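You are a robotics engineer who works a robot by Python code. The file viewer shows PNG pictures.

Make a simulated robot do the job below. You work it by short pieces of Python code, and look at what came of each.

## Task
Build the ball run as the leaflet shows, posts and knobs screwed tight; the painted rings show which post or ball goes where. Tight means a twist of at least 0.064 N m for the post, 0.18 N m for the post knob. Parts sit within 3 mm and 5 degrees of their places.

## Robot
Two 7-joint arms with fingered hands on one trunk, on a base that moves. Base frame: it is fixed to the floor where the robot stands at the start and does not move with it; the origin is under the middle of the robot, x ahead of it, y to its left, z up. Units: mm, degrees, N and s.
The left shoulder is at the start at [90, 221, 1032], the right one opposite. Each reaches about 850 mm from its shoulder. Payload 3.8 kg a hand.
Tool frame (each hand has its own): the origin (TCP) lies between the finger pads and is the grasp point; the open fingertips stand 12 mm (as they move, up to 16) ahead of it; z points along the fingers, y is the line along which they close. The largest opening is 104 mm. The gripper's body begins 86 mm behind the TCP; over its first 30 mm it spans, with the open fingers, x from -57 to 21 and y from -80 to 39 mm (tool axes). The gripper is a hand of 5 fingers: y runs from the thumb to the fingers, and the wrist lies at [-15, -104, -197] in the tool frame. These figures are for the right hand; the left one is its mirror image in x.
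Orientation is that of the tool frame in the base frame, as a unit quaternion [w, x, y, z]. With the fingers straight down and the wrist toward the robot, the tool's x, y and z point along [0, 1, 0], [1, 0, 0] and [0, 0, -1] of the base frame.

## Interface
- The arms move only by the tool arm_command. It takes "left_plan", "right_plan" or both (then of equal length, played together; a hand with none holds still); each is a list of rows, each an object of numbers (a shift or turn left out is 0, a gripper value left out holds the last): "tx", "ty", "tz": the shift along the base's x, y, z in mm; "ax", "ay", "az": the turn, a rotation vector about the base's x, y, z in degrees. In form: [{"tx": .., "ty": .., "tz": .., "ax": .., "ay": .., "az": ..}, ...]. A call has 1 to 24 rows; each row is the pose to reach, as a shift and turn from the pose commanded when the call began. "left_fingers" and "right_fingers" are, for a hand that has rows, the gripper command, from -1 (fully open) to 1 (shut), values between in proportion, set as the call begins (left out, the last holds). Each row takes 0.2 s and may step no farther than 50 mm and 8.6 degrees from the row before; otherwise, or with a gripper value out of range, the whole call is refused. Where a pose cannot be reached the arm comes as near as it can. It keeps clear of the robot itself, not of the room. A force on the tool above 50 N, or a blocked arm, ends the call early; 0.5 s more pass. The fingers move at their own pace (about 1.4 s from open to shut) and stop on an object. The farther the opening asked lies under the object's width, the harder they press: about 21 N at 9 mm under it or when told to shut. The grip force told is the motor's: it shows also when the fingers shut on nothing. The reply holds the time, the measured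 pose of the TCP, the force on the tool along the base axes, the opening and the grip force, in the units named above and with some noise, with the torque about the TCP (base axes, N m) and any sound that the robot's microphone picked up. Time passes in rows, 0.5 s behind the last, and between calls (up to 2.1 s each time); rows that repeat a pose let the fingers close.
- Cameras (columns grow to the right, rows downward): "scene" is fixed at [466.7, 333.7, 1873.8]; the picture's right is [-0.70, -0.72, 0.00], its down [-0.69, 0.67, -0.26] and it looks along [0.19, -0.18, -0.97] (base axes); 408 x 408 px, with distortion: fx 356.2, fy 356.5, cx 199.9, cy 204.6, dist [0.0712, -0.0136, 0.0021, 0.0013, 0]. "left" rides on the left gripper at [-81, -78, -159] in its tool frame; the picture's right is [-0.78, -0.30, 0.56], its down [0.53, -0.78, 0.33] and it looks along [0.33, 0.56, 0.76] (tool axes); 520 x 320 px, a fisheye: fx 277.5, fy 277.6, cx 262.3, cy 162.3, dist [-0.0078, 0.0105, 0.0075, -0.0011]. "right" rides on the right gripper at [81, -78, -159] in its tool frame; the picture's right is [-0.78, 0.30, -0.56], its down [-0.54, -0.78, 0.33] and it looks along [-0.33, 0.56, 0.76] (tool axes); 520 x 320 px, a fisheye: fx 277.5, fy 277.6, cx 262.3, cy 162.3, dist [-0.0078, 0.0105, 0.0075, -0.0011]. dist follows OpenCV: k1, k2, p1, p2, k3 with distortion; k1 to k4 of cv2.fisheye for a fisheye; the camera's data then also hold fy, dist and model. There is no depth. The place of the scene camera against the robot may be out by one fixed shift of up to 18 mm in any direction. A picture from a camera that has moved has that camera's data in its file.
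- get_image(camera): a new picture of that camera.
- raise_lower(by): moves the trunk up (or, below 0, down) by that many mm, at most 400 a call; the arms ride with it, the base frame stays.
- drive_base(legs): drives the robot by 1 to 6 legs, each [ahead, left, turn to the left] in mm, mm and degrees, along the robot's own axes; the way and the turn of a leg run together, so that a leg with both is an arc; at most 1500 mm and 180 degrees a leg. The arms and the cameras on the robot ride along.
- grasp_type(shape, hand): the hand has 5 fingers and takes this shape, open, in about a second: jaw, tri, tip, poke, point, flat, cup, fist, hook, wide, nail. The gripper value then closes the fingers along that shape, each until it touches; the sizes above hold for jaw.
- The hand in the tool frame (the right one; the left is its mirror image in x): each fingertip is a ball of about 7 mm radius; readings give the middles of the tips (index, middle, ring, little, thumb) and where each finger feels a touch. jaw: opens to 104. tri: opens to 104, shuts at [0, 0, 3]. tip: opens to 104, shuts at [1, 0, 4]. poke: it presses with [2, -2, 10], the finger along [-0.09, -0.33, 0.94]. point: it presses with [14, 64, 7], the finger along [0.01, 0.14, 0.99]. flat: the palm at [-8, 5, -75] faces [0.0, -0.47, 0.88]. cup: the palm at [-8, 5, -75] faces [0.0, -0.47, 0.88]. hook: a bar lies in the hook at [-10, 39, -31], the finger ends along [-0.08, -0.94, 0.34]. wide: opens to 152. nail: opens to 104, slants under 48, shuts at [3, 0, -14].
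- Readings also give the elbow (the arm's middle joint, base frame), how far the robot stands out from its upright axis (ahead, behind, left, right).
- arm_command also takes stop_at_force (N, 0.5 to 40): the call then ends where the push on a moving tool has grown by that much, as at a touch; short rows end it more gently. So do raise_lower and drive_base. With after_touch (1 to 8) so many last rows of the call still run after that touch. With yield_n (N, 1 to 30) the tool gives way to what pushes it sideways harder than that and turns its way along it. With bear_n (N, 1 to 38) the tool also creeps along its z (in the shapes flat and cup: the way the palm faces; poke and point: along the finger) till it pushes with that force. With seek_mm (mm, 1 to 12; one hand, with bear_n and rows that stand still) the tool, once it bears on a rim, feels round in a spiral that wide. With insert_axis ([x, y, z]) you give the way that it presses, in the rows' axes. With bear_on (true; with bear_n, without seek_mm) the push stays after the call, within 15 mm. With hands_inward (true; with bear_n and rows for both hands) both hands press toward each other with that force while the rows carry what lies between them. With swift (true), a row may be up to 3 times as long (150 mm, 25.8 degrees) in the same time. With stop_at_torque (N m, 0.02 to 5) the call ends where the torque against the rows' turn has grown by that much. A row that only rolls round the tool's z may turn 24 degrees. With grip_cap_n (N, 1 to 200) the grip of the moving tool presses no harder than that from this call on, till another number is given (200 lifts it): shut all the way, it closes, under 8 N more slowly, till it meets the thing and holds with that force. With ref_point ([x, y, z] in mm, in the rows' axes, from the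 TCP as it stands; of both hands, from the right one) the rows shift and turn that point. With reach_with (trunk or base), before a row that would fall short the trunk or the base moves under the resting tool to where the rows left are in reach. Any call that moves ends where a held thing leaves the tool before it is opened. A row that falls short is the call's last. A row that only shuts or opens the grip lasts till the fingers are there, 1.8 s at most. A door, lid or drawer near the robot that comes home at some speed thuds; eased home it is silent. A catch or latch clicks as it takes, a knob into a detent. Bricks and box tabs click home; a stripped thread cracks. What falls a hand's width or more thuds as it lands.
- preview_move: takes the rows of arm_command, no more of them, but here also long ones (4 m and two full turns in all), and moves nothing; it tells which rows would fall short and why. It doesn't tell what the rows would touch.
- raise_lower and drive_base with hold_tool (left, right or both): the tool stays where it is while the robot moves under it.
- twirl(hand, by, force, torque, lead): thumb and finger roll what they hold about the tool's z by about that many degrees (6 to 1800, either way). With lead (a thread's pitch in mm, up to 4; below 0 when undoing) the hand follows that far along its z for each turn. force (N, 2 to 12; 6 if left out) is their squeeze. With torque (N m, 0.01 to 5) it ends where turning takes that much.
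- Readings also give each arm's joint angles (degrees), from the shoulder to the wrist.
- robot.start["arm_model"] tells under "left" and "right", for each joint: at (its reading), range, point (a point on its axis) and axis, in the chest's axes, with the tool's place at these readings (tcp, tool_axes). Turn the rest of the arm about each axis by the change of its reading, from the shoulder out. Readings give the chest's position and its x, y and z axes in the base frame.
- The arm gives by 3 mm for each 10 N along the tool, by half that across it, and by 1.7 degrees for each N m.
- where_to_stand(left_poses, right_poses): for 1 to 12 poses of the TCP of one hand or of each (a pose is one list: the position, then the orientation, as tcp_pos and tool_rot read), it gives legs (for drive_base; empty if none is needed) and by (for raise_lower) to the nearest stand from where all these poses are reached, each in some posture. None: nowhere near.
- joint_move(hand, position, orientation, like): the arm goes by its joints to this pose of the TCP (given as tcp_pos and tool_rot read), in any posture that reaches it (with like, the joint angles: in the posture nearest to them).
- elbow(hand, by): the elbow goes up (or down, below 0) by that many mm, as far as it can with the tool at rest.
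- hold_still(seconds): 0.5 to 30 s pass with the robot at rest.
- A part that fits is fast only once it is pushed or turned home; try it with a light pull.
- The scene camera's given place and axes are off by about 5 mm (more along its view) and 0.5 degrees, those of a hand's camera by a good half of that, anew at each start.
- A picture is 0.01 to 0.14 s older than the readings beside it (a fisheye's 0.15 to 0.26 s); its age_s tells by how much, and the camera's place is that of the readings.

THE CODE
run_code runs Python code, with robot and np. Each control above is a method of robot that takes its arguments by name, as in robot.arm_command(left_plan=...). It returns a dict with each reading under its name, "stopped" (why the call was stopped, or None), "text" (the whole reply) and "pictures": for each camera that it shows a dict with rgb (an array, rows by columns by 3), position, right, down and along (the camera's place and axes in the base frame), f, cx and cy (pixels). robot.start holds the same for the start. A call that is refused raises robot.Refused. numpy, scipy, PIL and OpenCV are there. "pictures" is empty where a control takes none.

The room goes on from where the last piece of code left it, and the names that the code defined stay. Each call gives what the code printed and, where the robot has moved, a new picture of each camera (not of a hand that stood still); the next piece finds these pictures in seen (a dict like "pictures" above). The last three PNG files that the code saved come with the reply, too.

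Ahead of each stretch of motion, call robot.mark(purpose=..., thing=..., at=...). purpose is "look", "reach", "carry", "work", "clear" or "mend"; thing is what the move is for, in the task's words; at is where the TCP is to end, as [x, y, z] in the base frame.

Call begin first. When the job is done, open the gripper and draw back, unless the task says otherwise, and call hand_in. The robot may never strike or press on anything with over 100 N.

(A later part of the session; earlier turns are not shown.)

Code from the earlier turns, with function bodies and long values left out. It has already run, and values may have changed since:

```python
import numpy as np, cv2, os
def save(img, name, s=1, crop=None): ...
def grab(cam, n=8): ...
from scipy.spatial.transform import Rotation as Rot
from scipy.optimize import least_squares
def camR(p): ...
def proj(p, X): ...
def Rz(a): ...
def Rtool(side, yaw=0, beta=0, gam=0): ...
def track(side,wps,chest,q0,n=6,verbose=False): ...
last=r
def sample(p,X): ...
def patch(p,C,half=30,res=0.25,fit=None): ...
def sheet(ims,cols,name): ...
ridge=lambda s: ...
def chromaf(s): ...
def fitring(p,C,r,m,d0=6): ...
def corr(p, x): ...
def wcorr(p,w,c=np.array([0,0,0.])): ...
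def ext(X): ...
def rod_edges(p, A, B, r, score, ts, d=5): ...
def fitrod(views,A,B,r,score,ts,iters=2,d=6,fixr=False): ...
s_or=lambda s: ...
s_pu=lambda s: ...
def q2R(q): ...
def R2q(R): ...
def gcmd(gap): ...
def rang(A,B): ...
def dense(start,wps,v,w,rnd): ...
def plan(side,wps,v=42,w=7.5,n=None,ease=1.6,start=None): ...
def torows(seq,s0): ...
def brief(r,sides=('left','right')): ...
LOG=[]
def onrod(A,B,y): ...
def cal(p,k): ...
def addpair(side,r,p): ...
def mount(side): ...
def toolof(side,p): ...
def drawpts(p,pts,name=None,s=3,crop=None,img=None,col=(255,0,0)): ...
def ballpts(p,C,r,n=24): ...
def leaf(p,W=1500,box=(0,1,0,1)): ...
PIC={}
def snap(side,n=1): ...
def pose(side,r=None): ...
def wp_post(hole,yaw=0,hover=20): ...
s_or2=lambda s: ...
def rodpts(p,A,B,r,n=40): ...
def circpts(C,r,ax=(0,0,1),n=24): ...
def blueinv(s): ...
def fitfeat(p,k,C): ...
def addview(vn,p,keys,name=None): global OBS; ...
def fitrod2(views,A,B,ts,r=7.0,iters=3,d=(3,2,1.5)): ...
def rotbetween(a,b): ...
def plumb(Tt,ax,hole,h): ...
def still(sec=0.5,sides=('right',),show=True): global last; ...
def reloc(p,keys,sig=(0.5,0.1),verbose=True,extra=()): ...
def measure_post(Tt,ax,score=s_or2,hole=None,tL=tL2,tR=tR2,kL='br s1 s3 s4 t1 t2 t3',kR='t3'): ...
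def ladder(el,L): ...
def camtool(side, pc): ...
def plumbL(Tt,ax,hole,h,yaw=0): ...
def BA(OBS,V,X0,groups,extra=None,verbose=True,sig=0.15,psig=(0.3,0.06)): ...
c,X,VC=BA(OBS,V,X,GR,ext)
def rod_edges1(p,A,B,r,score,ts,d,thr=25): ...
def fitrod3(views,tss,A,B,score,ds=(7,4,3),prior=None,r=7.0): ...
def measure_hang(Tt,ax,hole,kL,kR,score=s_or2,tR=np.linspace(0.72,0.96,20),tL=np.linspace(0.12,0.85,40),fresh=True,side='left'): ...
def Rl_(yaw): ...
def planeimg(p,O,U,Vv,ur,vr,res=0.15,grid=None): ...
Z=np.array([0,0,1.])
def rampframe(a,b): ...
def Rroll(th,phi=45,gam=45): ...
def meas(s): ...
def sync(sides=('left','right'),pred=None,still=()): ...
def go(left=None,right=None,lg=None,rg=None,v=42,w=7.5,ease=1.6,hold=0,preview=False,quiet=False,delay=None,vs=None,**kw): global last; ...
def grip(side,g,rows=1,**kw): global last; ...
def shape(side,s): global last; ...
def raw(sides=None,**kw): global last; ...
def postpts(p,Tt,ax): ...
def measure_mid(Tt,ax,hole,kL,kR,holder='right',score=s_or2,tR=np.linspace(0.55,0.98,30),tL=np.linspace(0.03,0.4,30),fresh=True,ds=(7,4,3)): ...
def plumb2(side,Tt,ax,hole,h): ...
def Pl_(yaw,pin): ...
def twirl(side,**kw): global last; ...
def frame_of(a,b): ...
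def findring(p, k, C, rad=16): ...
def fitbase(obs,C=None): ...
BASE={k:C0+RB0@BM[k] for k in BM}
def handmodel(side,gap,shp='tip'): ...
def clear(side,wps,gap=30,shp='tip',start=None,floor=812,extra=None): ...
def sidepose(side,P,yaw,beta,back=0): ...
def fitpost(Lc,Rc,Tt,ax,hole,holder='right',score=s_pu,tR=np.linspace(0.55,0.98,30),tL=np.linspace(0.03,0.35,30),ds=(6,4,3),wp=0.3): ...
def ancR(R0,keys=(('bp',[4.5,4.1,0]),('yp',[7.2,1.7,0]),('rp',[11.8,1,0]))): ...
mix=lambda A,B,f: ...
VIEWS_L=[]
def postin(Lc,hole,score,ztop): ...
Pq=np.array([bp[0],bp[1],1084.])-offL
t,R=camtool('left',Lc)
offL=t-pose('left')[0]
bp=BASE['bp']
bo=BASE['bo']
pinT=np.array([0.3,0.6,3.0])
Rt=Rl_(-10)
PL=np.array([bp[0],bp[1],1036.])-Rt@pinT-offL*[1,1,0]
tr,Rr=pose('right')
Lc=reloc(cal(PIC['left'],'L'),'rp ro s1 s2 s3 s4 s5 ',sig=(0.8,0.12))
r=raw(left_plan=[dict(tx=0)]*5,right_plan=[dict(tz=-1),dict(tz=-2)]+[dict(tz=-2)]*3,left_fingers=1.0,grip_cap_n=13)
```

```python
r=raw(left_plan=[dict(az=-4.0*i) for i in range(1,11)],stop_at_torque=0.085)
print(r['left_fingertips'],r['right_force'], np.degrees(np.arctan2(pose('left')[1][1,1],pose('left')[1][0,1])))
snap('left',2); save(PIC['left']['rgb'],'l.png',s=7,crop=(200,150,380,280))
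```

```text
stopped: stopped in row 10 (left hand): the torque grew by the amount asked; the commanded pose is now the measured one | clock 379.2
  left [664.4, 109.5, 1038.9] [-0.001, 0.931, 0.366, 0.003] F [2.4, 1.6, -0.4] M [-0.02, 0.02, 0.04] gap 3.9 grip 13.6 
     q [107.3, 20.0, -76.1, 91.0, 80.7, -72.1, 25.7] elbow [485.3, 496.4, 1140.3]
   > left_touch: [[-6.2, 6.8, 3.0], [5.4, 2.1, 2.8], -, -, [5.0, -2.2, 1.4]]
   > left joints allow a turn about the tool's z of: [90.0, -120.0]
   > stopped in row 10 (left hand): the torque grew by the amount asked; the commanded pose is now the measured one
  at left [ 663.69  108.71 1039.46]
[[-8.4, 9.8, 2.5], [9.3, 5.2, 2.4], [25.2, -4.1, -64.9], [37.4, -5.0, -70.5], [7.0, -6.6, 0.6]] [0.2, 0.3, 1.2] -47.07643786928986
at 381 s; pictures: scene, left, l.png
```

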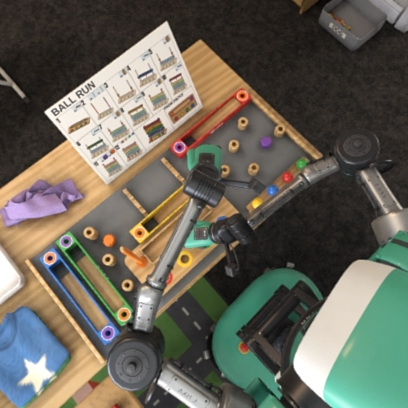

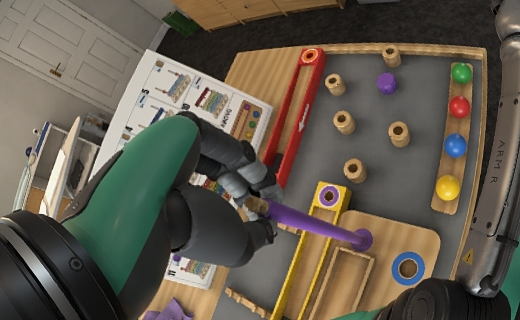

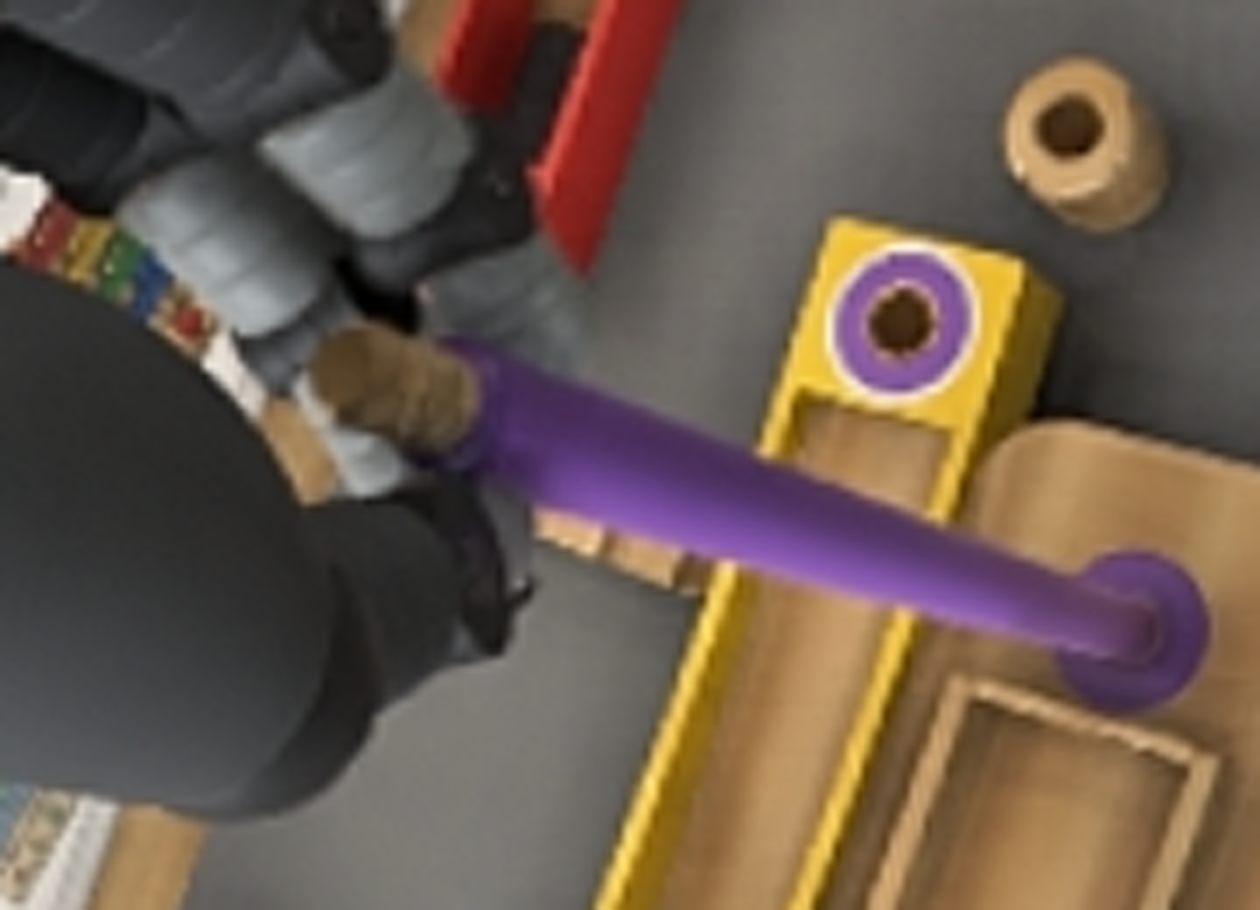

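```python
M=[]
for i in range(5):
    r=still(0.5,show=False); M.append(r['left_moment']); print(r['clock'],r['left_moment'],r['left_force'],r['left_grip_force'],r['left_fingertips'][0],r['left_fingertips'][1],r['left_fingertips'][4])
print(np.mean(M,0)); print([l for l in r['text'].split('\n') if 'mean' in l])
free=[r_['left_moment'][2] for r_ in LOG if 'left_moment' in r_ and r_.get('left_touch') is None]; print(len(free),np.mean(free),np.std(free))
```

```text
383.7 [-0.04, 0.0, -0.05] [3.4, 1.9, 0.7] 13.3 [-8.5, 11.5, 4.7] [8.3, 3.8, 4.1] [4.9, -8.2, 2.1]
385.4 [0.02, 0.02, -0.07] [2.4, 2.0, 0.2] 12.8 [-8.5, 11.5, 4.7] [8.3, 3.8, 4.1] [4.9, -8.2, 2.1]
387.0 [-0.02, -0.02, -0.1] [2.3, 2.7, 0.2] 12.8 [-8.5, 11.5, 4.7] [9.2, 2.4, 3.0] [3.4, -6.8, 2.0]
388.6 [-0.01, 0.04, -0.07] [3.0, 1.8, 0.6] 12.5 [-8.5, 11.5, 4.7] [9.2, 2.4, 3.0] [3.4, -6.8, 2.0]
390.2 [-0.04, 0.01, -0.09] [3.0, 1.2, 0.3] 13.1 [-8.5, 11.5, 4.7] [9.2, 2.4, 3.0] [3.4, -6.8, 2.0]
[-0.02  0.01 -0.08]
['left_mean force: [2.85, 1.68, 0.93]', 'right_mean force: [0.24, -0.16, 2.8]']
36 -0.005 0.016583123951777
at 391 s; pictures: scene
```

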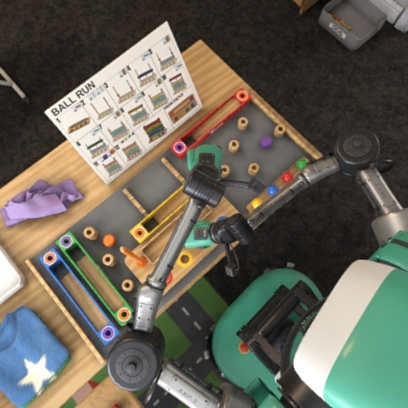

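```python
ch=(np.array(last['chest position']),np.array(last['chest axes']).T)
qr=np.array(last['right_joint angles']); ql=np.array(last['left_joint angles'])
def sp(side,hole,z,yaw,beta=88,back=0,pinT=(0,-0.5,3.6)):
    R=Rtool(side,yaw,beta); lean=-(Rtool(side,yaw,90)[:,2]); return np.array([hole[0],hole[1],z])+lean*back-R@np.array(pinT),R
tl,Rl0=pose('left'); tr,Rr0=pose('right')
wl=[(tl+[0,0,50],Rl0),(np.array([655,250,1125.]),Rtool('left',-15,15)),(np.array([650,410,1105.]),Rtool('left',10,45)),sp('left',bo,1000,22,80,55),sp('left',bo,925,25,88,42),sp('left',bo,925,25,88,0)]
wr=[(tr+[-5,-5,55],Rr0),(np.array([585,150,900.]),Rtool('right',25,35)),(np.array([600,55,920.]),Rtool('right',5,70)),sp('right',bp,925,0,88,45),sp('right',bp,925,0,88,0)]
clear('left',wl[:1],gap=36,shp='jaw'); clear('left',wl[1:-1],gap=36,start=wl[0],shp='jaw'); clear('right',wr[:-1],gap=36)
o=track('left',wl+[sp('left',bo,925,y) for y in (0,-25)],ch,ql,verbose=True); o=track('right',wr+[sp('right',bp,925,y) for y in (-20,-45)],ch,qr,verbose=True)
go(left=wl[:-1],right=wr[:-1],preview=True)
```

```text
left bo: 209 mm at 0.00 part [  15. -104. -197.] | bp: 8 mm at 0.00 part [-0. 25.  3.] | lowest z 1028 part [11. 25.  4.] at [ 689.   99. 1036.] | leaflet 325
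left bo: 21 mm at 0.52 part [28. 25.  0.] | bp: 21 mm at 0.02 part [-0. 25.  3.] | lowest z 863 part [  15. -104. -197.] at [475. 563. 918.] | leaflet 289
right bo: 97 mm at 0.00 part [  8.    46.33 -38.  ] | bp: 3 mm at 0.41 part [-35.  15. -80.] | lowest z 785 part [  0. -25.   3.] at [587. 230. 793.] | leaflet 256
    left [ 664.  109. 1090.]  [112.  18. -74.  86.  86. -76.  23.] 0.0 39 [ 477.  477. 1172.]
    left [ 655.  250. 1125.]  [114.  44. -71. 103.  88. -79.  52.] 0.0 36 [ 418.  596. 1171.]
    left [ 650.  410. 1105.]  [ 93.  83. -59. 118.  97. -55.  63.] 0.0 26 [ 259.  700. 1115.]
    left [ 650.  441. 1001.]  [ 142.  104. -143.  125.  133.   -6.   26.] 0.0 4 [ 173.  701. 1056.]
    left [652. 428. 925.]  [ 159.  127. -147.  125.  134.   -7.    6.] 239.1 0 [131. 656. 956.]
    left [670. 390. 925.]  [ 73.  82. -96. 119. 100.  28.  62.] 0.0 25 [ 259.  698. 1073.]
    left [672. 390. 925.]  [ 76.  75. -93.  99.  27.  36. 134.] 0.0 38 [ 290.  688. 1064.]
    left [673. 390. 925.]  [  87.   59. -103.   71.   11.   67.  151.] 0.0 21 [ 367.  648. 1059.]
    right [599. 243. 855.]  [ 81.  37. -83. 120.  44. -58.  43.] 0.0 24 [ 438. -181. 1021.]
    right [585. 150. 900.]  [ 69.  61. -65. 123.  80. -47.  44.] 0.0 21 [ 348. -271. 1026.]
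    right [600.  55. 920.]  [  5.  62.  -5. 121. 111. -33.  24.] 0.0 23 [ 216. -285.  960.]
    right [665.  58. 925.]  [ 13.  27.   2. 106. 100. -50.  24.] 0.0 38 [ 240. -159.  842.]
    right [665. 103. 925.]  [ 14.  22.  -2. 109.  92. -48.  27.] 0.0 35 [ 244. -135.  832.]
    right [663. 103. 925.]  [  3.  22.  -6. 123.  57. -26.  56.] 0.0 21 [ 193. -135.  829.]
    right [662. 104. 925.]  [ -6.   1. -13. 130. -12. -25.  96.] 0.0 14 [142. -26. 815.]
20 rows; every row is in reach
at 394 s; pictures: scene
```

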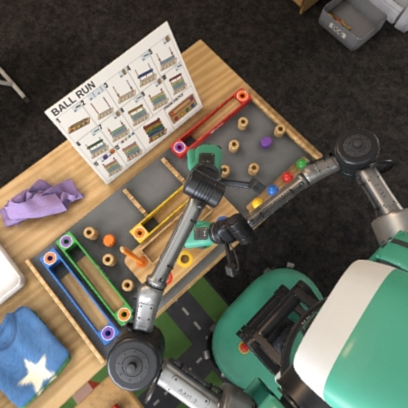

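```python
wl=[(tl+[0,0,55],Rl0),(np.array([660,250,1130.]),Rtool('left',-25,15)),(np.array([665,415,1115.]),Rtool('left',-10,45)),sp('left',bo,1010,0,78,58),sp('left',bo,935,2,88,45),sp('left',bo,930,2,88,0)]
wr=[(tr+[-8,-5,55],Rr0),(np.array([565,160,895.]),Rtool('right',35,25)),(np.array([585,55,920.]),Rtool('right',18,62)),sp('right',bp,930,10,88,48),sp('right',bp,930,10,88,0)]
clear('left',wl[1:-1],gap=36,start=wl[0],shp='jaw'); clear('right',wr[:-1],gap=36)
o=track('left',wl+[sp('left',bo,930,y) for y in (-15,-35)],ch,ql,verbose=True); o=track('right',wr+[sp('right',bp,930,y) for y in (-10,-30)],ch,qr,verbose=True)
r=go(left=wl[:-1],right=wr[:-1],preview=True)
```

```text
left bo: 29 mm at 0.68 part [-0. 25.  3.] | bp: 25 mm at 0.01 part [-0. 25.  3.] | lowest z 874 part [  15. -104. -197.] at [559. 629. 929.] | leaflet 260
right bo: 97 mm at 0.00 part [  8.    46.33 -38.  ] | bp: 17 mm at 0.40 part [-35.  15. -80.] | lowest z 785 part [  0. -25.   3.] at [587. 230. 793.] | leaflet 240
    left [ 664.  109. 1095.]  [113.  18. -74.  86.  86. -76.  23.] 0.0 39 [ 476.  476. 1175.]
    left [ 660.  250. 1130.]  [112.  43. -68.  98.  93. -79.  39.] 0.0 36 [ 424.  591. 1163.]
    left [ 665.  415. 1115.]  [ 83.  71. -45. 100. 113. -67.  33.] 0.0 44 [ 314.  682. 1092.]
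    left [ 672.  448. 1011.]  [ 20.  48.   9. 101. 112. -59.  28.] 0.0 43 [257. 636. 925.]
    left [670. 435. 935.]  [ 16.  24.  17.  97. 103. -66.  20.] 0.0 47 [250. 543. 849.]
    left [671. 390. 930.]  [ 15.  21.  13. 101.  98. -62.  22.] 0.0 43 [247. 524. 839.]
    left [673. 390. 930.]  [ 28.  25.   7.  84. 108. -79.  14.] 0.0 36 [305. 542. 866.]
    left [674. 389. 930.]  [ 48.  29.  -9.  58. 118. -96.   4.] 0.0 19 [378. 551. 920.]
    right [596. 243. 855.]  [ 81.  37. -83. 120.  44. -59.  44.] 0.0 24 [ 438. -181. 1021.]
    right [565. 160. 895.]  [ 74.  58. -68. 125.  78. -54.  38.] 0.0 19 [ 367. -260. 1030.]
    right [585.  55. 920.]  [ 22.  70. -20. 117. 122. -42.  12.] 0.0 27 [ 249. -300. 1000.]
    right [673.  56. 930.]  [ 23.  26.   1.  96. 105. -63.  19.] 0.0 48 [ 283. -155.  851.]
    right [665. 103. 930.]  [ 21.  21.  -1. 100.  98. -60.  22.] 0.0 44 [ 279. -129.  838.]
    right [664. 103. 930.]  [  8.  23.  -4. 117.  79. -36.  39.] 0.0 27 [ 217. -140.  832.]
    right [663. 103. 930.]  [ -1.  13.  -7. 128.  30. -26.  72.] 0.0 16 [170. -91. 817.]
18 rows; every row is in reach
at 396 s; pictures: scene
```

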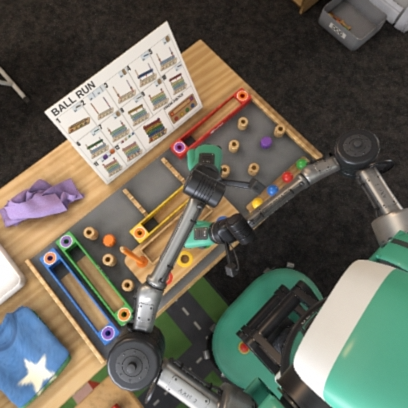

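```python
wr[1]=(np.array([556,150,895.]),Rtool('right',35,25)); wr[2]=(np.array([582,45,920.]),Rtool('right',18,60))
robot.mark(purpose='reach',thing='posts (to tighten them)',at=[float(x) for x in wr[-1][0]])
r=go(left=wl[:-1],right=wr[:-1],lg=gcmd(36),rg=gcmd(36),delay={'left':3},hold=1,grip_cap_n=12)
snap('left',3); snap('right',3); save(PIC['left']['rgb'],'l.png',s=2); save(PIC['right']['rgb'],'r.png',s=2)
```

```text
stopped: None | clock 402.0
  left [669.1, 433.0, 935.6] [0.498, 0.502, 0.516, -0.483] F [0.4, 0.2, -0.6] M [-0.01, 0.01, 0.0] gap 35.5 grip 0.1 
     q [15.9, 64.5, -16.1, 96.9, 159.3, -38.6, -9.6] elbow [240.2, 680.9, 973.9]
  right [673.6, 55.1, 928.6] [-0.532, 0.461, 0.552, 0.447] F [0.4, 1.2, -0.2] M [0.0, 0.01, 0.02] gap 35.4 grip 0.1 
     q [41.8, 60.9, -44.9, 95.3, 160.3, -37.7, -10.7] elbow [307.1, -266.9, 977.1]
   > left joints allow a turn about the tool's z of: [100.0, -140.0]
   > right joints allow a turn about the tool's z of: [150.0, -100.0]
  at left [669.59 434.4  935.14] err [-0.33 -0.78  0.02] [ 0.07 -0.07 -0.2 ]
  at right [673.98  55.   928.97] err [ 0.52 -1.   -1.15] [ 0.01 -0.09  0.02]
at 402 s; pictures: scene, right, left, l.png, r.png
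```

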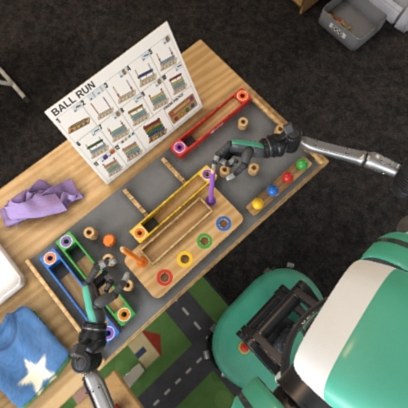

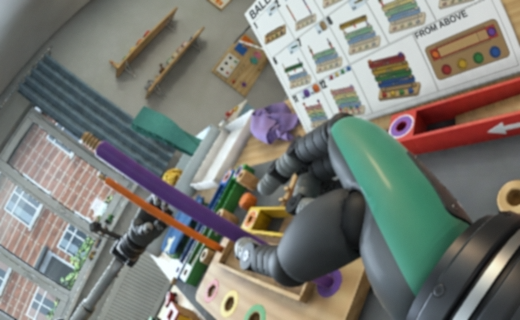

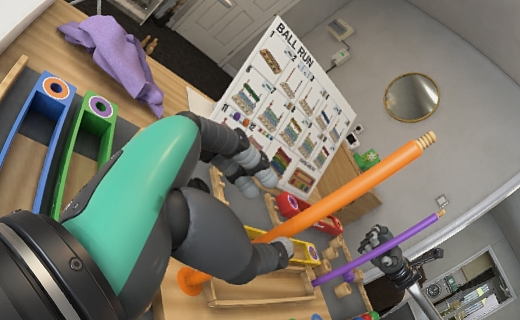

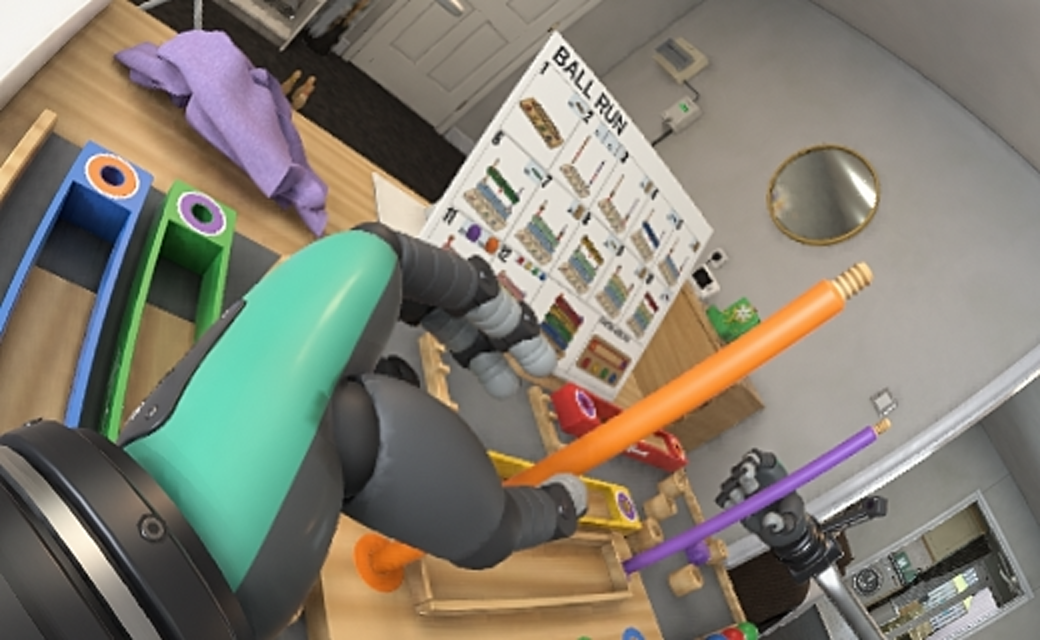

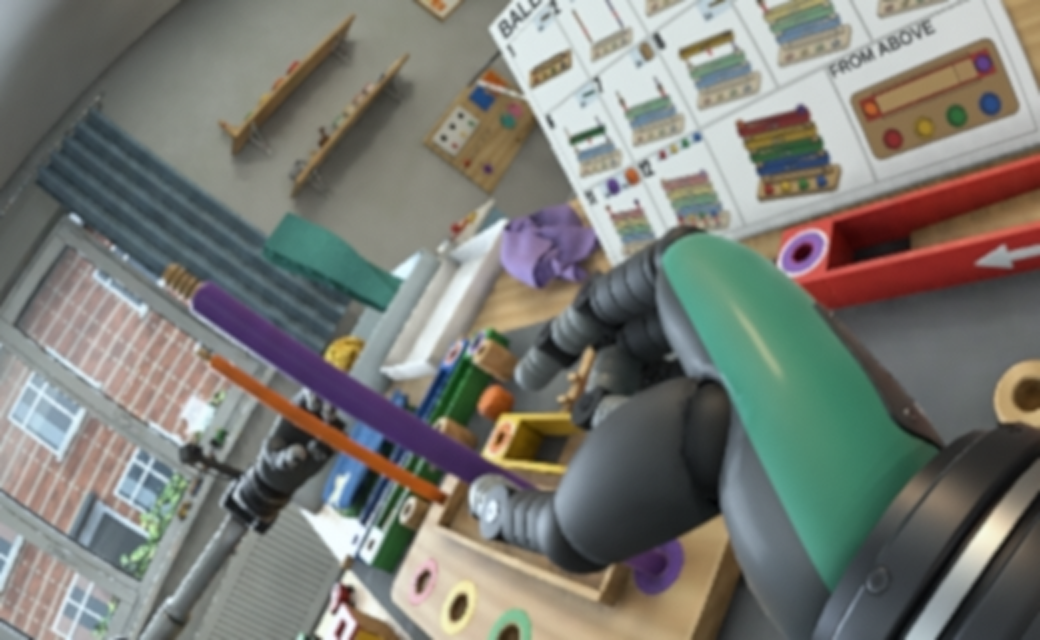

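```python
Sx=grab('scene',8); Sc=reloc(cal(Sx,'S'),'uo up gp go rp ro s3 s4 t1'); fitbase([(Sc,'bp bg bb br')]); bp=BASE['bp']; bo=BASE['bo']
for k in ('bo','bp','br','bg','bb'): X[k]=BASE[k].copy()
for k in('yo','yp'):
    f=fitfeat(Sc,k,X[k]); print(k,f['C']-X[k],f['res']); X[k]=np.r_[f['C'][:2],795.6]
def featuv(p,k,C,rng=6,thr=0.45):
    best=None; v=(C-p['position'])[:2]; v/=np.linalg.norm(v)
    for d in (0,rng,-rng):
        f=fitfeat(p,k,C+np.r_[v*d,0])
        if f and f['res']<thr and f['n']>=24 and (best is None or f['res']<best['res']-0.03): best=f
    if best and np.linalg.norm(best['uv']-proj(p,C[None])[0])<6: return best['uv']
def reloc2(p,keys,rods=(),sig=(2.0,0.15),verbose=True):
    ob=[(k,X[k],featuv(p,k,X[k])) for k in keys.split()]; ob=[o for o in ob if o[2] is not None]
    P_=np.array([o[1] for o in ob]).reshape(-1,3); U=np.array([o[2] for o in ob]).reshape(-1,2); x=np.zeros(6+len(rods))
    for d in (6,3.5):
        q=corr(p,x[:6]); E=[]
        for hole,score,z0,z1 in rods:
            A=np.r_[hole[:2],z0]; B=np.r_[hole[:2],z1]; dd,sg=rod_edges1(q,A,B,7.0,score,np.linspace(0,1,30),d); E.append((A,dd@camR(q).T,sg))
        def res(x):
            q=corr(p,x[:6]); o=[((proj(q,P_)-U)/0.2).ravel()] if len(ob) else []
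            for i,(A,dc,sg) in enumerate(E):
                if len(dc)==0: continue
                n=np.cross(Z,dc@camR(q)); n/=np.linalg.norm(n,axis=1)[:,None]; dist=np.linalg.norm((q['position']-A)[:2])
                o.append((sg*(n@(q['position']-A))*np.sign(B[2]-A[2])-7-x[6+i])/(0.002*dist))
            e=np.concatenate(o); e=np.sign(e)*np.sqrt(8*(np.sqrt(1+e*e/4)-1))
            return np.r_[e,x[:3]/sig[0],x[3:6]/sig[1],x[6:]/0.15]
        s=least_squares(res,x); x=s.x
    q=corr(p,x[:6])
    if verbose: print('reloc2',[o[0] for o in ob],[len(e[1]) for e in E],'x',x.round(2),'rms',np.sqrt((s.fun**2).mean()).round(2),'px',np.abs(U-proj(q,P_)).max(1).round(2) if len(ob) else '')
    return q
Lc=reloc2(cal(PIC['left'],'L'),'uo gp rp yp bo',[(bo,s_or2,930,1040),(bp,s_pu,830,1040)])
Rc=reloc2(cal(PIC['right'],'R'),'rp yo bp br bg',[(bp,s_pu,900,1040),(bo,s_or2,810,1040)])
for s,p in(('left',Lc),('right',Rc)): print(s,camtool(s,p)[0]-pose(s)[0],np.degrees(Rot.from_matrix(camtool(s,p)[1]@pose(s)[1].T).as_rotvec()))
for p,nm in((Lc,'a.png'),(Rc,'b.png')):
    pts=np.vstack([postpts(p,bo+[0,0,274],Z),postpts(p,bp+[0,0,274],Z),circpts(bo,16.7),circpts(bp,16.7)]+[circpts(X[k],17.3) for k in('rp','yo','yp','uo','gp')])
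    drawpts(p,pts,nm,4,(150,100,470,320) if p is Lc else (60,100,420,320),col=(0,255,255))
```

```text
reloc ['uo', 'up', 'gp', 'go', 'rp', 'ro', 's4', 't1'] before [-0.02 -0.02] x [ 0.02 -0.   -0.04  0.    0.   -0.03] rms 0.05
   bp [ 0.07 -3.9 ] 0.4 25
   bg [ 0.29 -0.47] 0.1 48
   bb [ 0.15 -0.5 ] 0.1 48
   br [ 0.42 -0.45] 0.2 48
base moved [ 0.33 -0.83 -0.13] rms 0.66 bo [671.75 385.76 787.24] bp [664.03 105.91 787.26] yaw -1.58
yo [-2.49  0.46  0.  ] 0.1968579226128533
yp [0.45 0.2  0.  ] 0.26819428368948905
reloc2 ['uo', 'gp', 'rp', 'yp', 'bo'] [56, 59] x [-0.2   0.16 -0.78  0.11 -0.1  -0.04 -0.03 -0.23] rms 0.65 px [0.06 0.06 0.08 0.23 0.12]
reloc2 ['rp', 'yo', 'bp', 'br'] [55, 60] x [ 1.09  0.24  1.66 -0.09 -0.21 -0.03 -0.18  0.14] rms 0.69 px [0.13 0.14 0.2  0.1 ]
left [-0.16  0.92 -0.31] [ 0.07 -0.1   0.02]
right [ 1.27 -0.05 -2.28] [ 0.05 -0.05  0.08]
at 402 s; pictures: a.png, b.png
```

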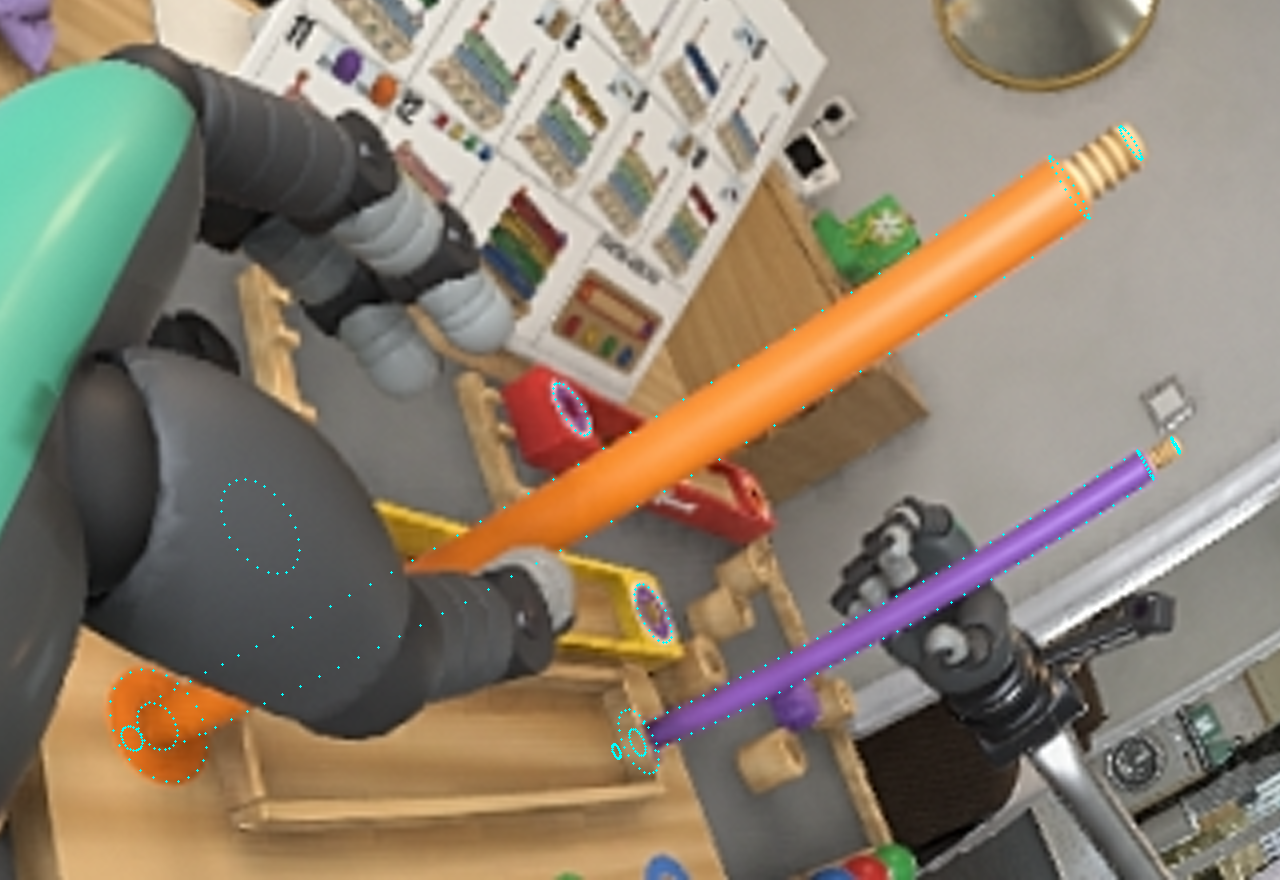

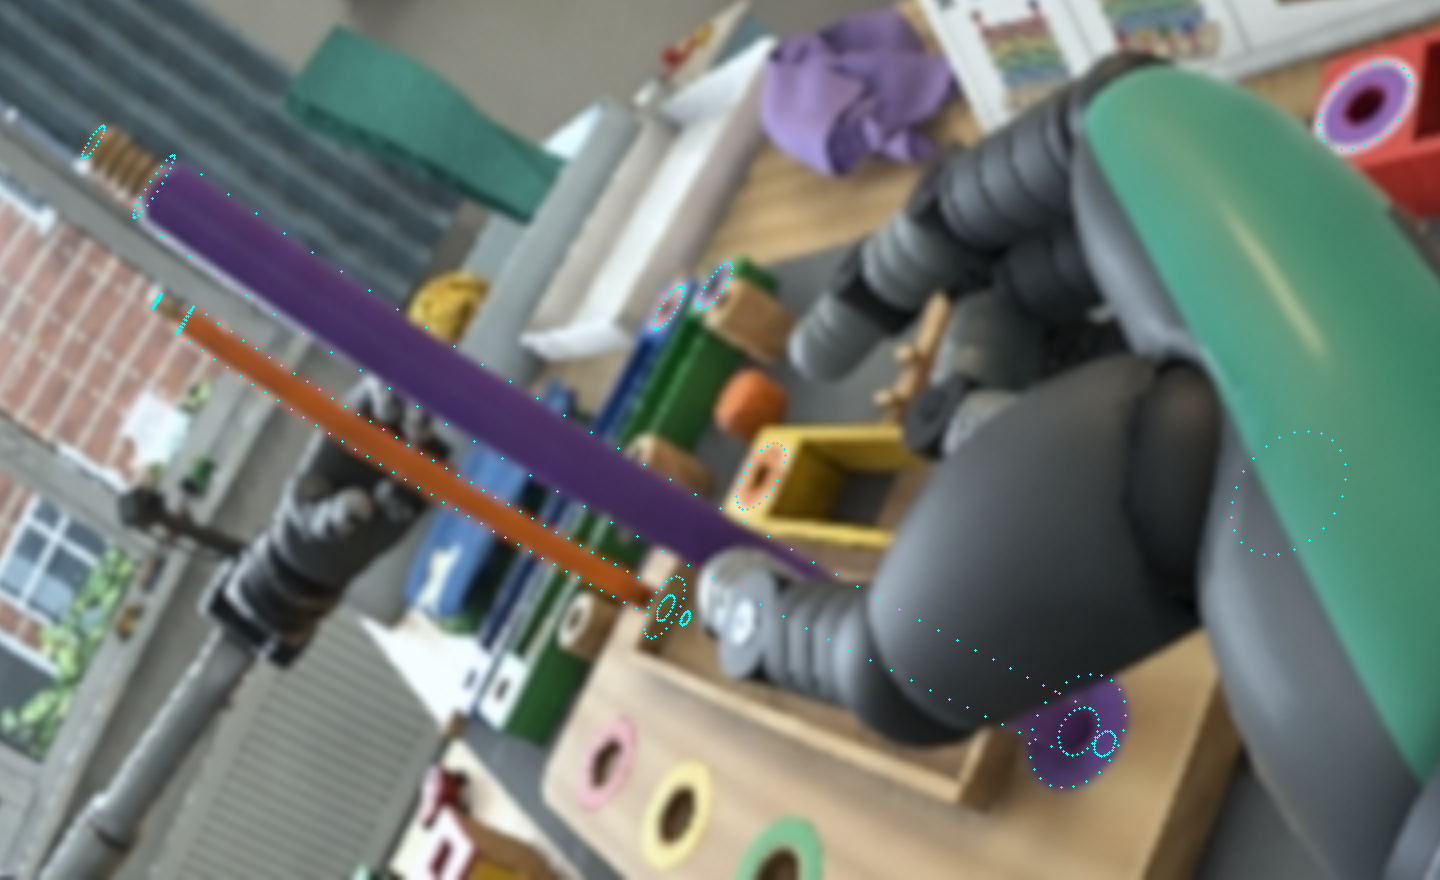

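```python
fitbase([(Sc,'bg bb br')]); bp=BASE['bp']; bo=BASE['bo']
for k in ('bo','bp','br','bg','bb'): X[k]=BASE[k].copy()
Lc=reloc2(cal(PIC['left'],'L'),'uo gp rp yp bo',[(bo,s_or2,930,1040),(bp,s_pu,830,1040)])
Rc=reloc2(cal(PIC['right'],'R'),'rp bp br bg',[(bp,s_pu,900,1040),(bo,s_or2,810,1040)])
OFF={s:camtool(s,p)[0]-pose(s)[0] for s,p in(('left',Lc),('right',Rc))}; print(OFF)
PL,RL=sp('left',bo,930,2,88); PR,RR=sp('right',bp,930,10,88)
r=go(left=[(PL-OFF['left']*[1,1,0],RL)],right=[(PR-OFF['right']*[1,1,0],RR)],lg=gcmd(26),rg=gcmd(26),v=14,hold=2)
snap('left',3); snap('right',3)
Lc=reloc2(cal(PIC['left'],'L'),'uo gp rp yp bo',[(bo,s_or2,950,1040),(bp,s_pu,830,1040)])
Rc=reloc2(cal(PIC['right'],'R'),'rp bp br bg bb',[(bp,s_pu,950,1040),(bo,s_or2,810,1040)])
def intool(s,p,hole):
    t,R=camtool(s,p); Q=np.r_[hole[:2],t[2]]; q=R.T@(Q-t); print(s,'post in tool',q,'off',t-pose(s)[0]); return q
ql_=intool('left',Lc,bo); qr_=intool('right',Rc,bp); print(r['left_fingertips'],r['right_fingertips'])
for p,nm in((Lc,'a.png'),(Rc,'b.png')):
    pts=np.vstack([postpts(p,bo+[0,0,274],Z),postpts(p,bp+[0,0,274],Z),circpts(bo,16.7),circpts(bp,16.7)]+[circpts(X[k],17.3) for k in('rp','yo','yp','uo','gp')])
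    drawpts(p,pts,nm,3,(100,60,500,320) if p is Lc else (40,60,440,320),col=(0,255,255))
```

```text
bg [0.05 0.19] 0.11 48
   bb [0.08 0.14] 0.1 48
   br [-0.17  0.2 ] 0.19 48
base moved [-0.02  0.26  0.06] rms 0.01 bo [671.57 386.03 787.24] bp [664.16 106.17 787.26] yaw -1.52
reloc2 ['uo', 'gp', 'rp', 'yp', 'bo'] [56, 59] x [-0.14  0.34 -0.72  0.14 -0.12 -0.04 -0.03 -0.23] rms 0.68 px [0.1  0.11 0.16 0.28 0.27]
reloc2 ['rp', 'bp'] [55, 60] x [ 0.9  -0.12  1.96 -0.17 -0.18 -0.06 -0.18  0.14] rms 0.7 px [0.07 0.1 ]
{'left': array([-0.19,  0.83, -0.39]), 'right': array([ 1.43,  0.19, -2.26])}
stopped: None | clock 403.7
  left [670.2, 388.5, 929.3] [0.5, 0.498, 0.518, -0.484] F [0.0, -0.3, 0.7] M [0.0, 0.02, 0.0] gap 25.2 grip 0.0 
     q [14.6, 54.9, -11.9, 101.5, 141.2, -34.9, 2.3] elbow [240.9, 657.4, 931.1]
  right [663.9, 103.4, 931.4] [-0.532, 0.462, 0.551, 0.447] F [-0.1, -0.2, 0.0] M [0.0, -0.02, 0.0] gap 24.8 grip 0.0 
     q [37.4, 55.6, -40.0, 101.1, 147.7, -31.6, -1.8] elbow [305.3, -249.5, 949.8]
   > left_mean force: [0.12, 0.21, -0.01]
   > right_mean force: [0.11, 0.29, 0.26]
   > left joints allow a turn about the tool's z of: [110.0, -160.0]
   > right joints allow a turn about the tool's z of: [160.0, -110.0]
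  at left [671.74 389.6  929.6 ] err [-0.4   0.79 -0.53] [-0.08  0.1   0.05]
  at right [663.86 102.71 930.36] err [0.01 0.18 0.24] [ 0.01 -0.04  0.  ]
reloc2 ['uo', 'gp', 'yp'] [60, 60] x [ 1.59  1.47  0.46  0.07 -0.12 -0.13 -0.11 -0.27] rms 0.63 px [0.03 0.01 0.34]
code10:9: RuntimeWarning: All-NaN slice encountered
  f=chromaf(s); inner=np.nanmedian(f[:,:8].reshape(-1,3),0); outer=np.nanmedian(f[:,-8:].reshape(-1,3),0)
reloc2 ['rp', 'br'] [57, 60] x [ 2.37  0.31  1.84  0.02 -0.18 -0.05 -0.23  0.22] rms 0.93 px [0.19 0.23]
left post in tool [-0.14  0.3   4.07] off [-0.63  0.49 -0.55]
right post in tool [ 0.11 -0.41  3.1 ] off [ 1.25  0.48 -2.47]
[[-8.0, 19.6, 3.7], [9.3, 20.4, 3.9], [24.7, -7.1, -54.5], [37.1, -8.9, -61.5], [-0.2, -21.1, 2.9]] [[1.0, 20.5, 4.3], [-8.3, -3.6, -47.7], [-25.6, -7.2, -55.4], [-36.2, -7.8, -62.8], [0.1, -21.6, 3.6]]
at 404 s; pictures: scene, right, left, a.png, b.png
```

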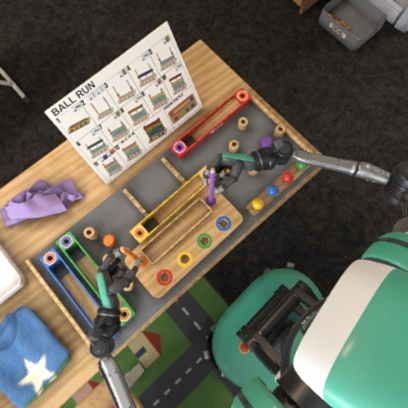

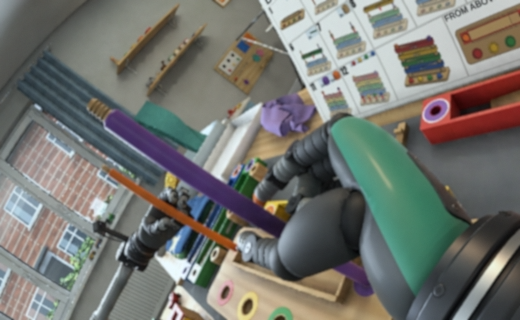

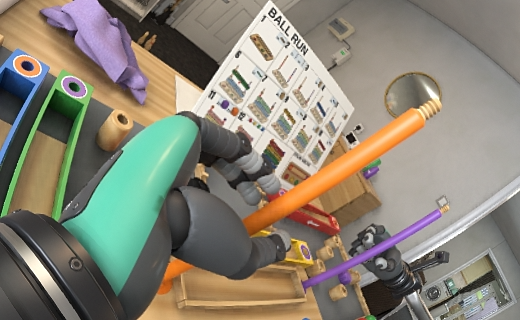

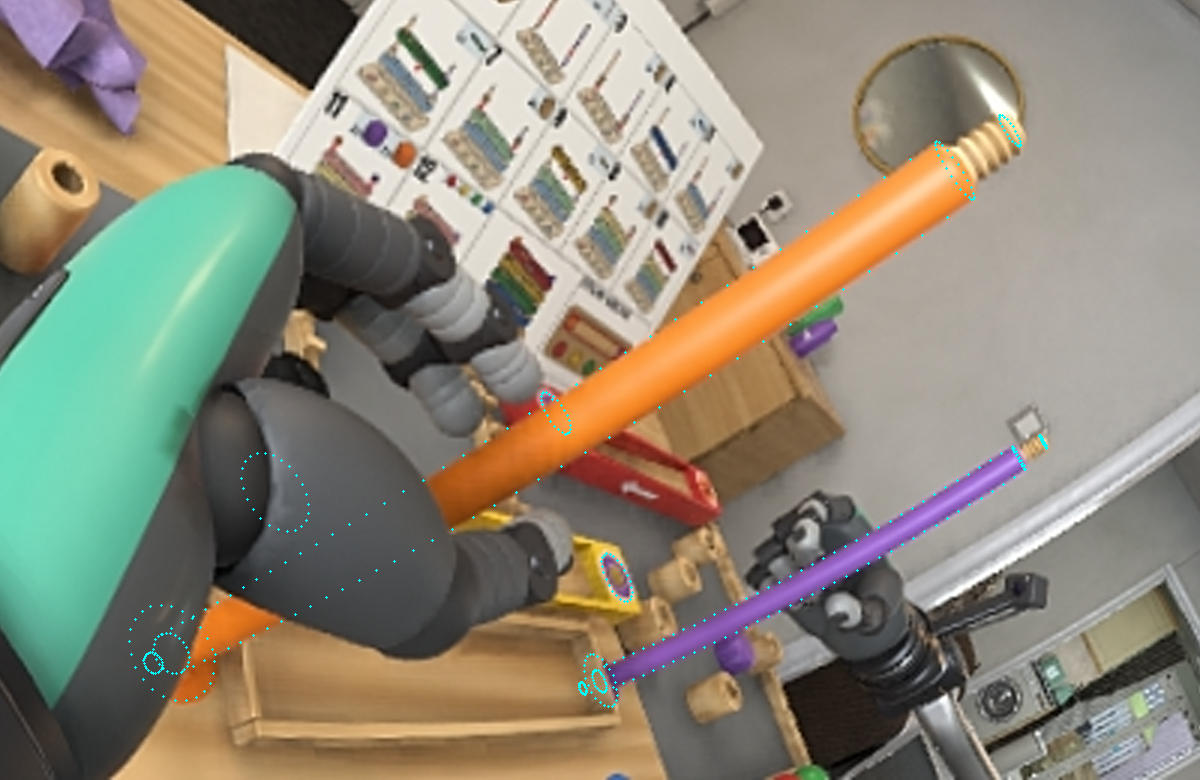

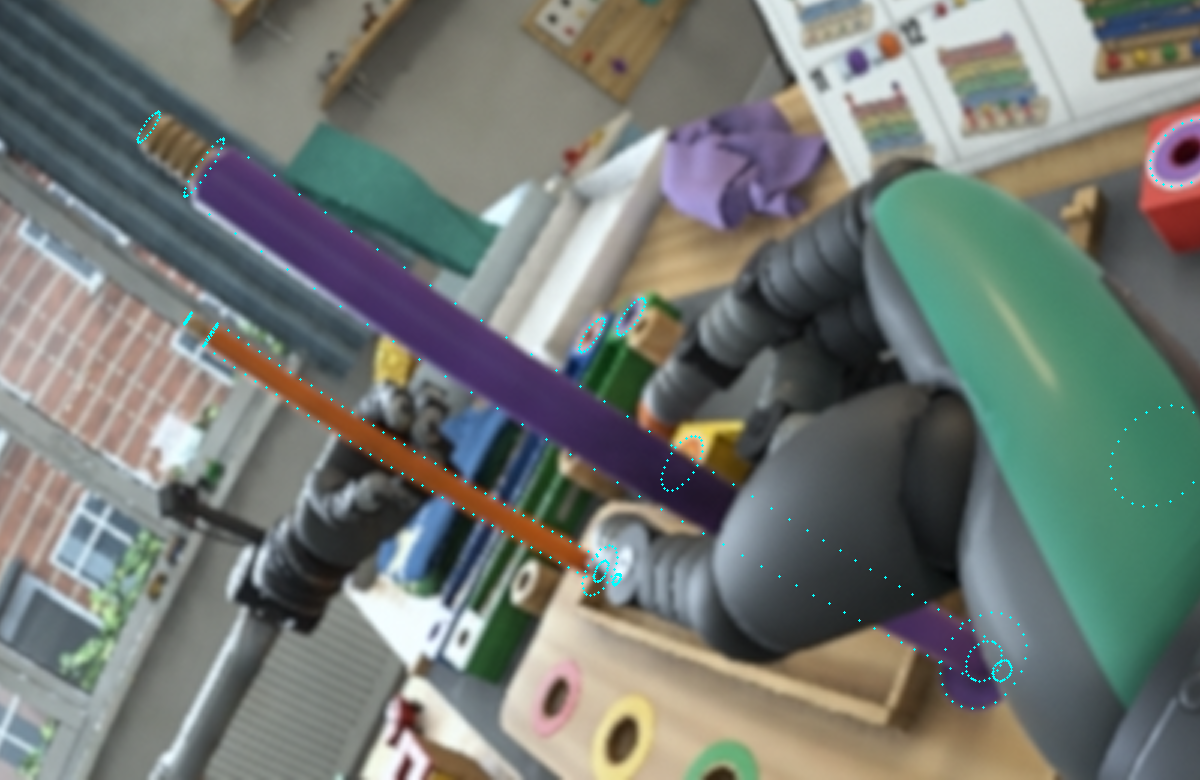

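```python
robot.mark(purpose='work',thing='orange post',at=[float(x) for x in pose('left')[0]])
Lpre=Lc
r=grip('left',1.0,rows=5)
```

```text
stopped: None | clock 405.9
  left [670.0, 388.3, 929.4] [0.499, 0.498, 0.518, -0.484] F [-0.7, -0.7, -0.4] M [-0.01, -0.03, 0.04] gap 8.6 grip 12.1 
     q [14.6, 54.9, -11.9, 101.5, 141.2, -34.9, 2.3] elbow [240.9, 657.4, 931.1]
   > left_mean force: [-0.34, -0.18, -0.13]
   > left_touch: [[-9.4, 6.7, 3.3], [8.7, 7.1, 3.9], -, -, [-0.2, -7.0, 3.3]]
   > right_mean force: [0.1, -0.08, 0.05]
   > left joints allow a turn about the tool's z of: [110.0, -160.0]
   tips [[-9.1, 12.0, 3.9], [9.4, 11.6, 2.8], [24.9, -5.7, -63.7], [35.9, -6.4, -69.5], [-0.1, -11.2, 3.0]]
at 406 s; pictures: scene, left
```

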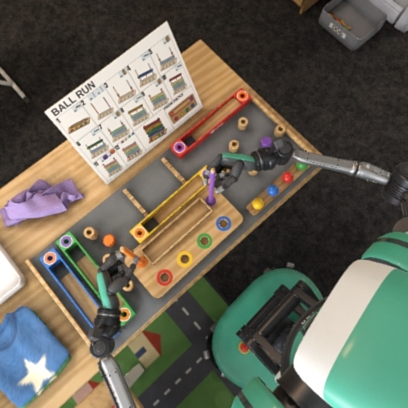

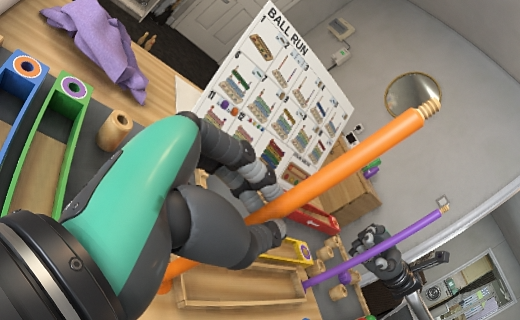

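```python
snap('left',4); L_before=PIC['left']
def yawof(s):
    R=pose(s)[1]; return np.degrees(np.arctan2(R[1,1],R[0,1]))
y0=yawof('left'); rp_=[float(x) for x in pose('left')[1]@[0,0,3.5]*[1,1,0]]
r=raw(left_plan=[dict(az=-2.5*i) for i in range(1,15)],stop_at_torque=0.10,ref_point=rp_)
print(r['left_fingertips'],'turned',yawof('left')-y0)
snap('left',4); save(PIC['left']['rgb'],'l.png',s=3)
```

```text
stopped: None | clock 409.8
  left [671.2, 385.1, 931.0] [0.329, 0.63, 0.345, -0.613] F [-3.6, -4.7, -1.0] M [0.02, 0.01, 0.06] gap 8.5 grip 11.6 
     q [49.8, 40.4, -28.7, 62.4, 136.8, -84.9, -0.6] elbow [368.1, 602.2, 936.3]
   > left_touch: [[-8.5, 5.6, 2.2], [8.9, 5.1, 0.8], -, -, [0.1, -7.8, 1.4]]
   > left joints allow a turn about the tool's z of: [50.0, -100.0]
  at left [671.96 386.53 930.71]
[[-9.1, 9.9, 4.2], [9.0, 11.1, 3.6], [24.8, -3.3, -65.6], [36.8, -6.5, -69.7], [-0.1, -11.2, 3.0]] turned -35.06555755238143
at 410 s; pictures: scene, left, l.png
```

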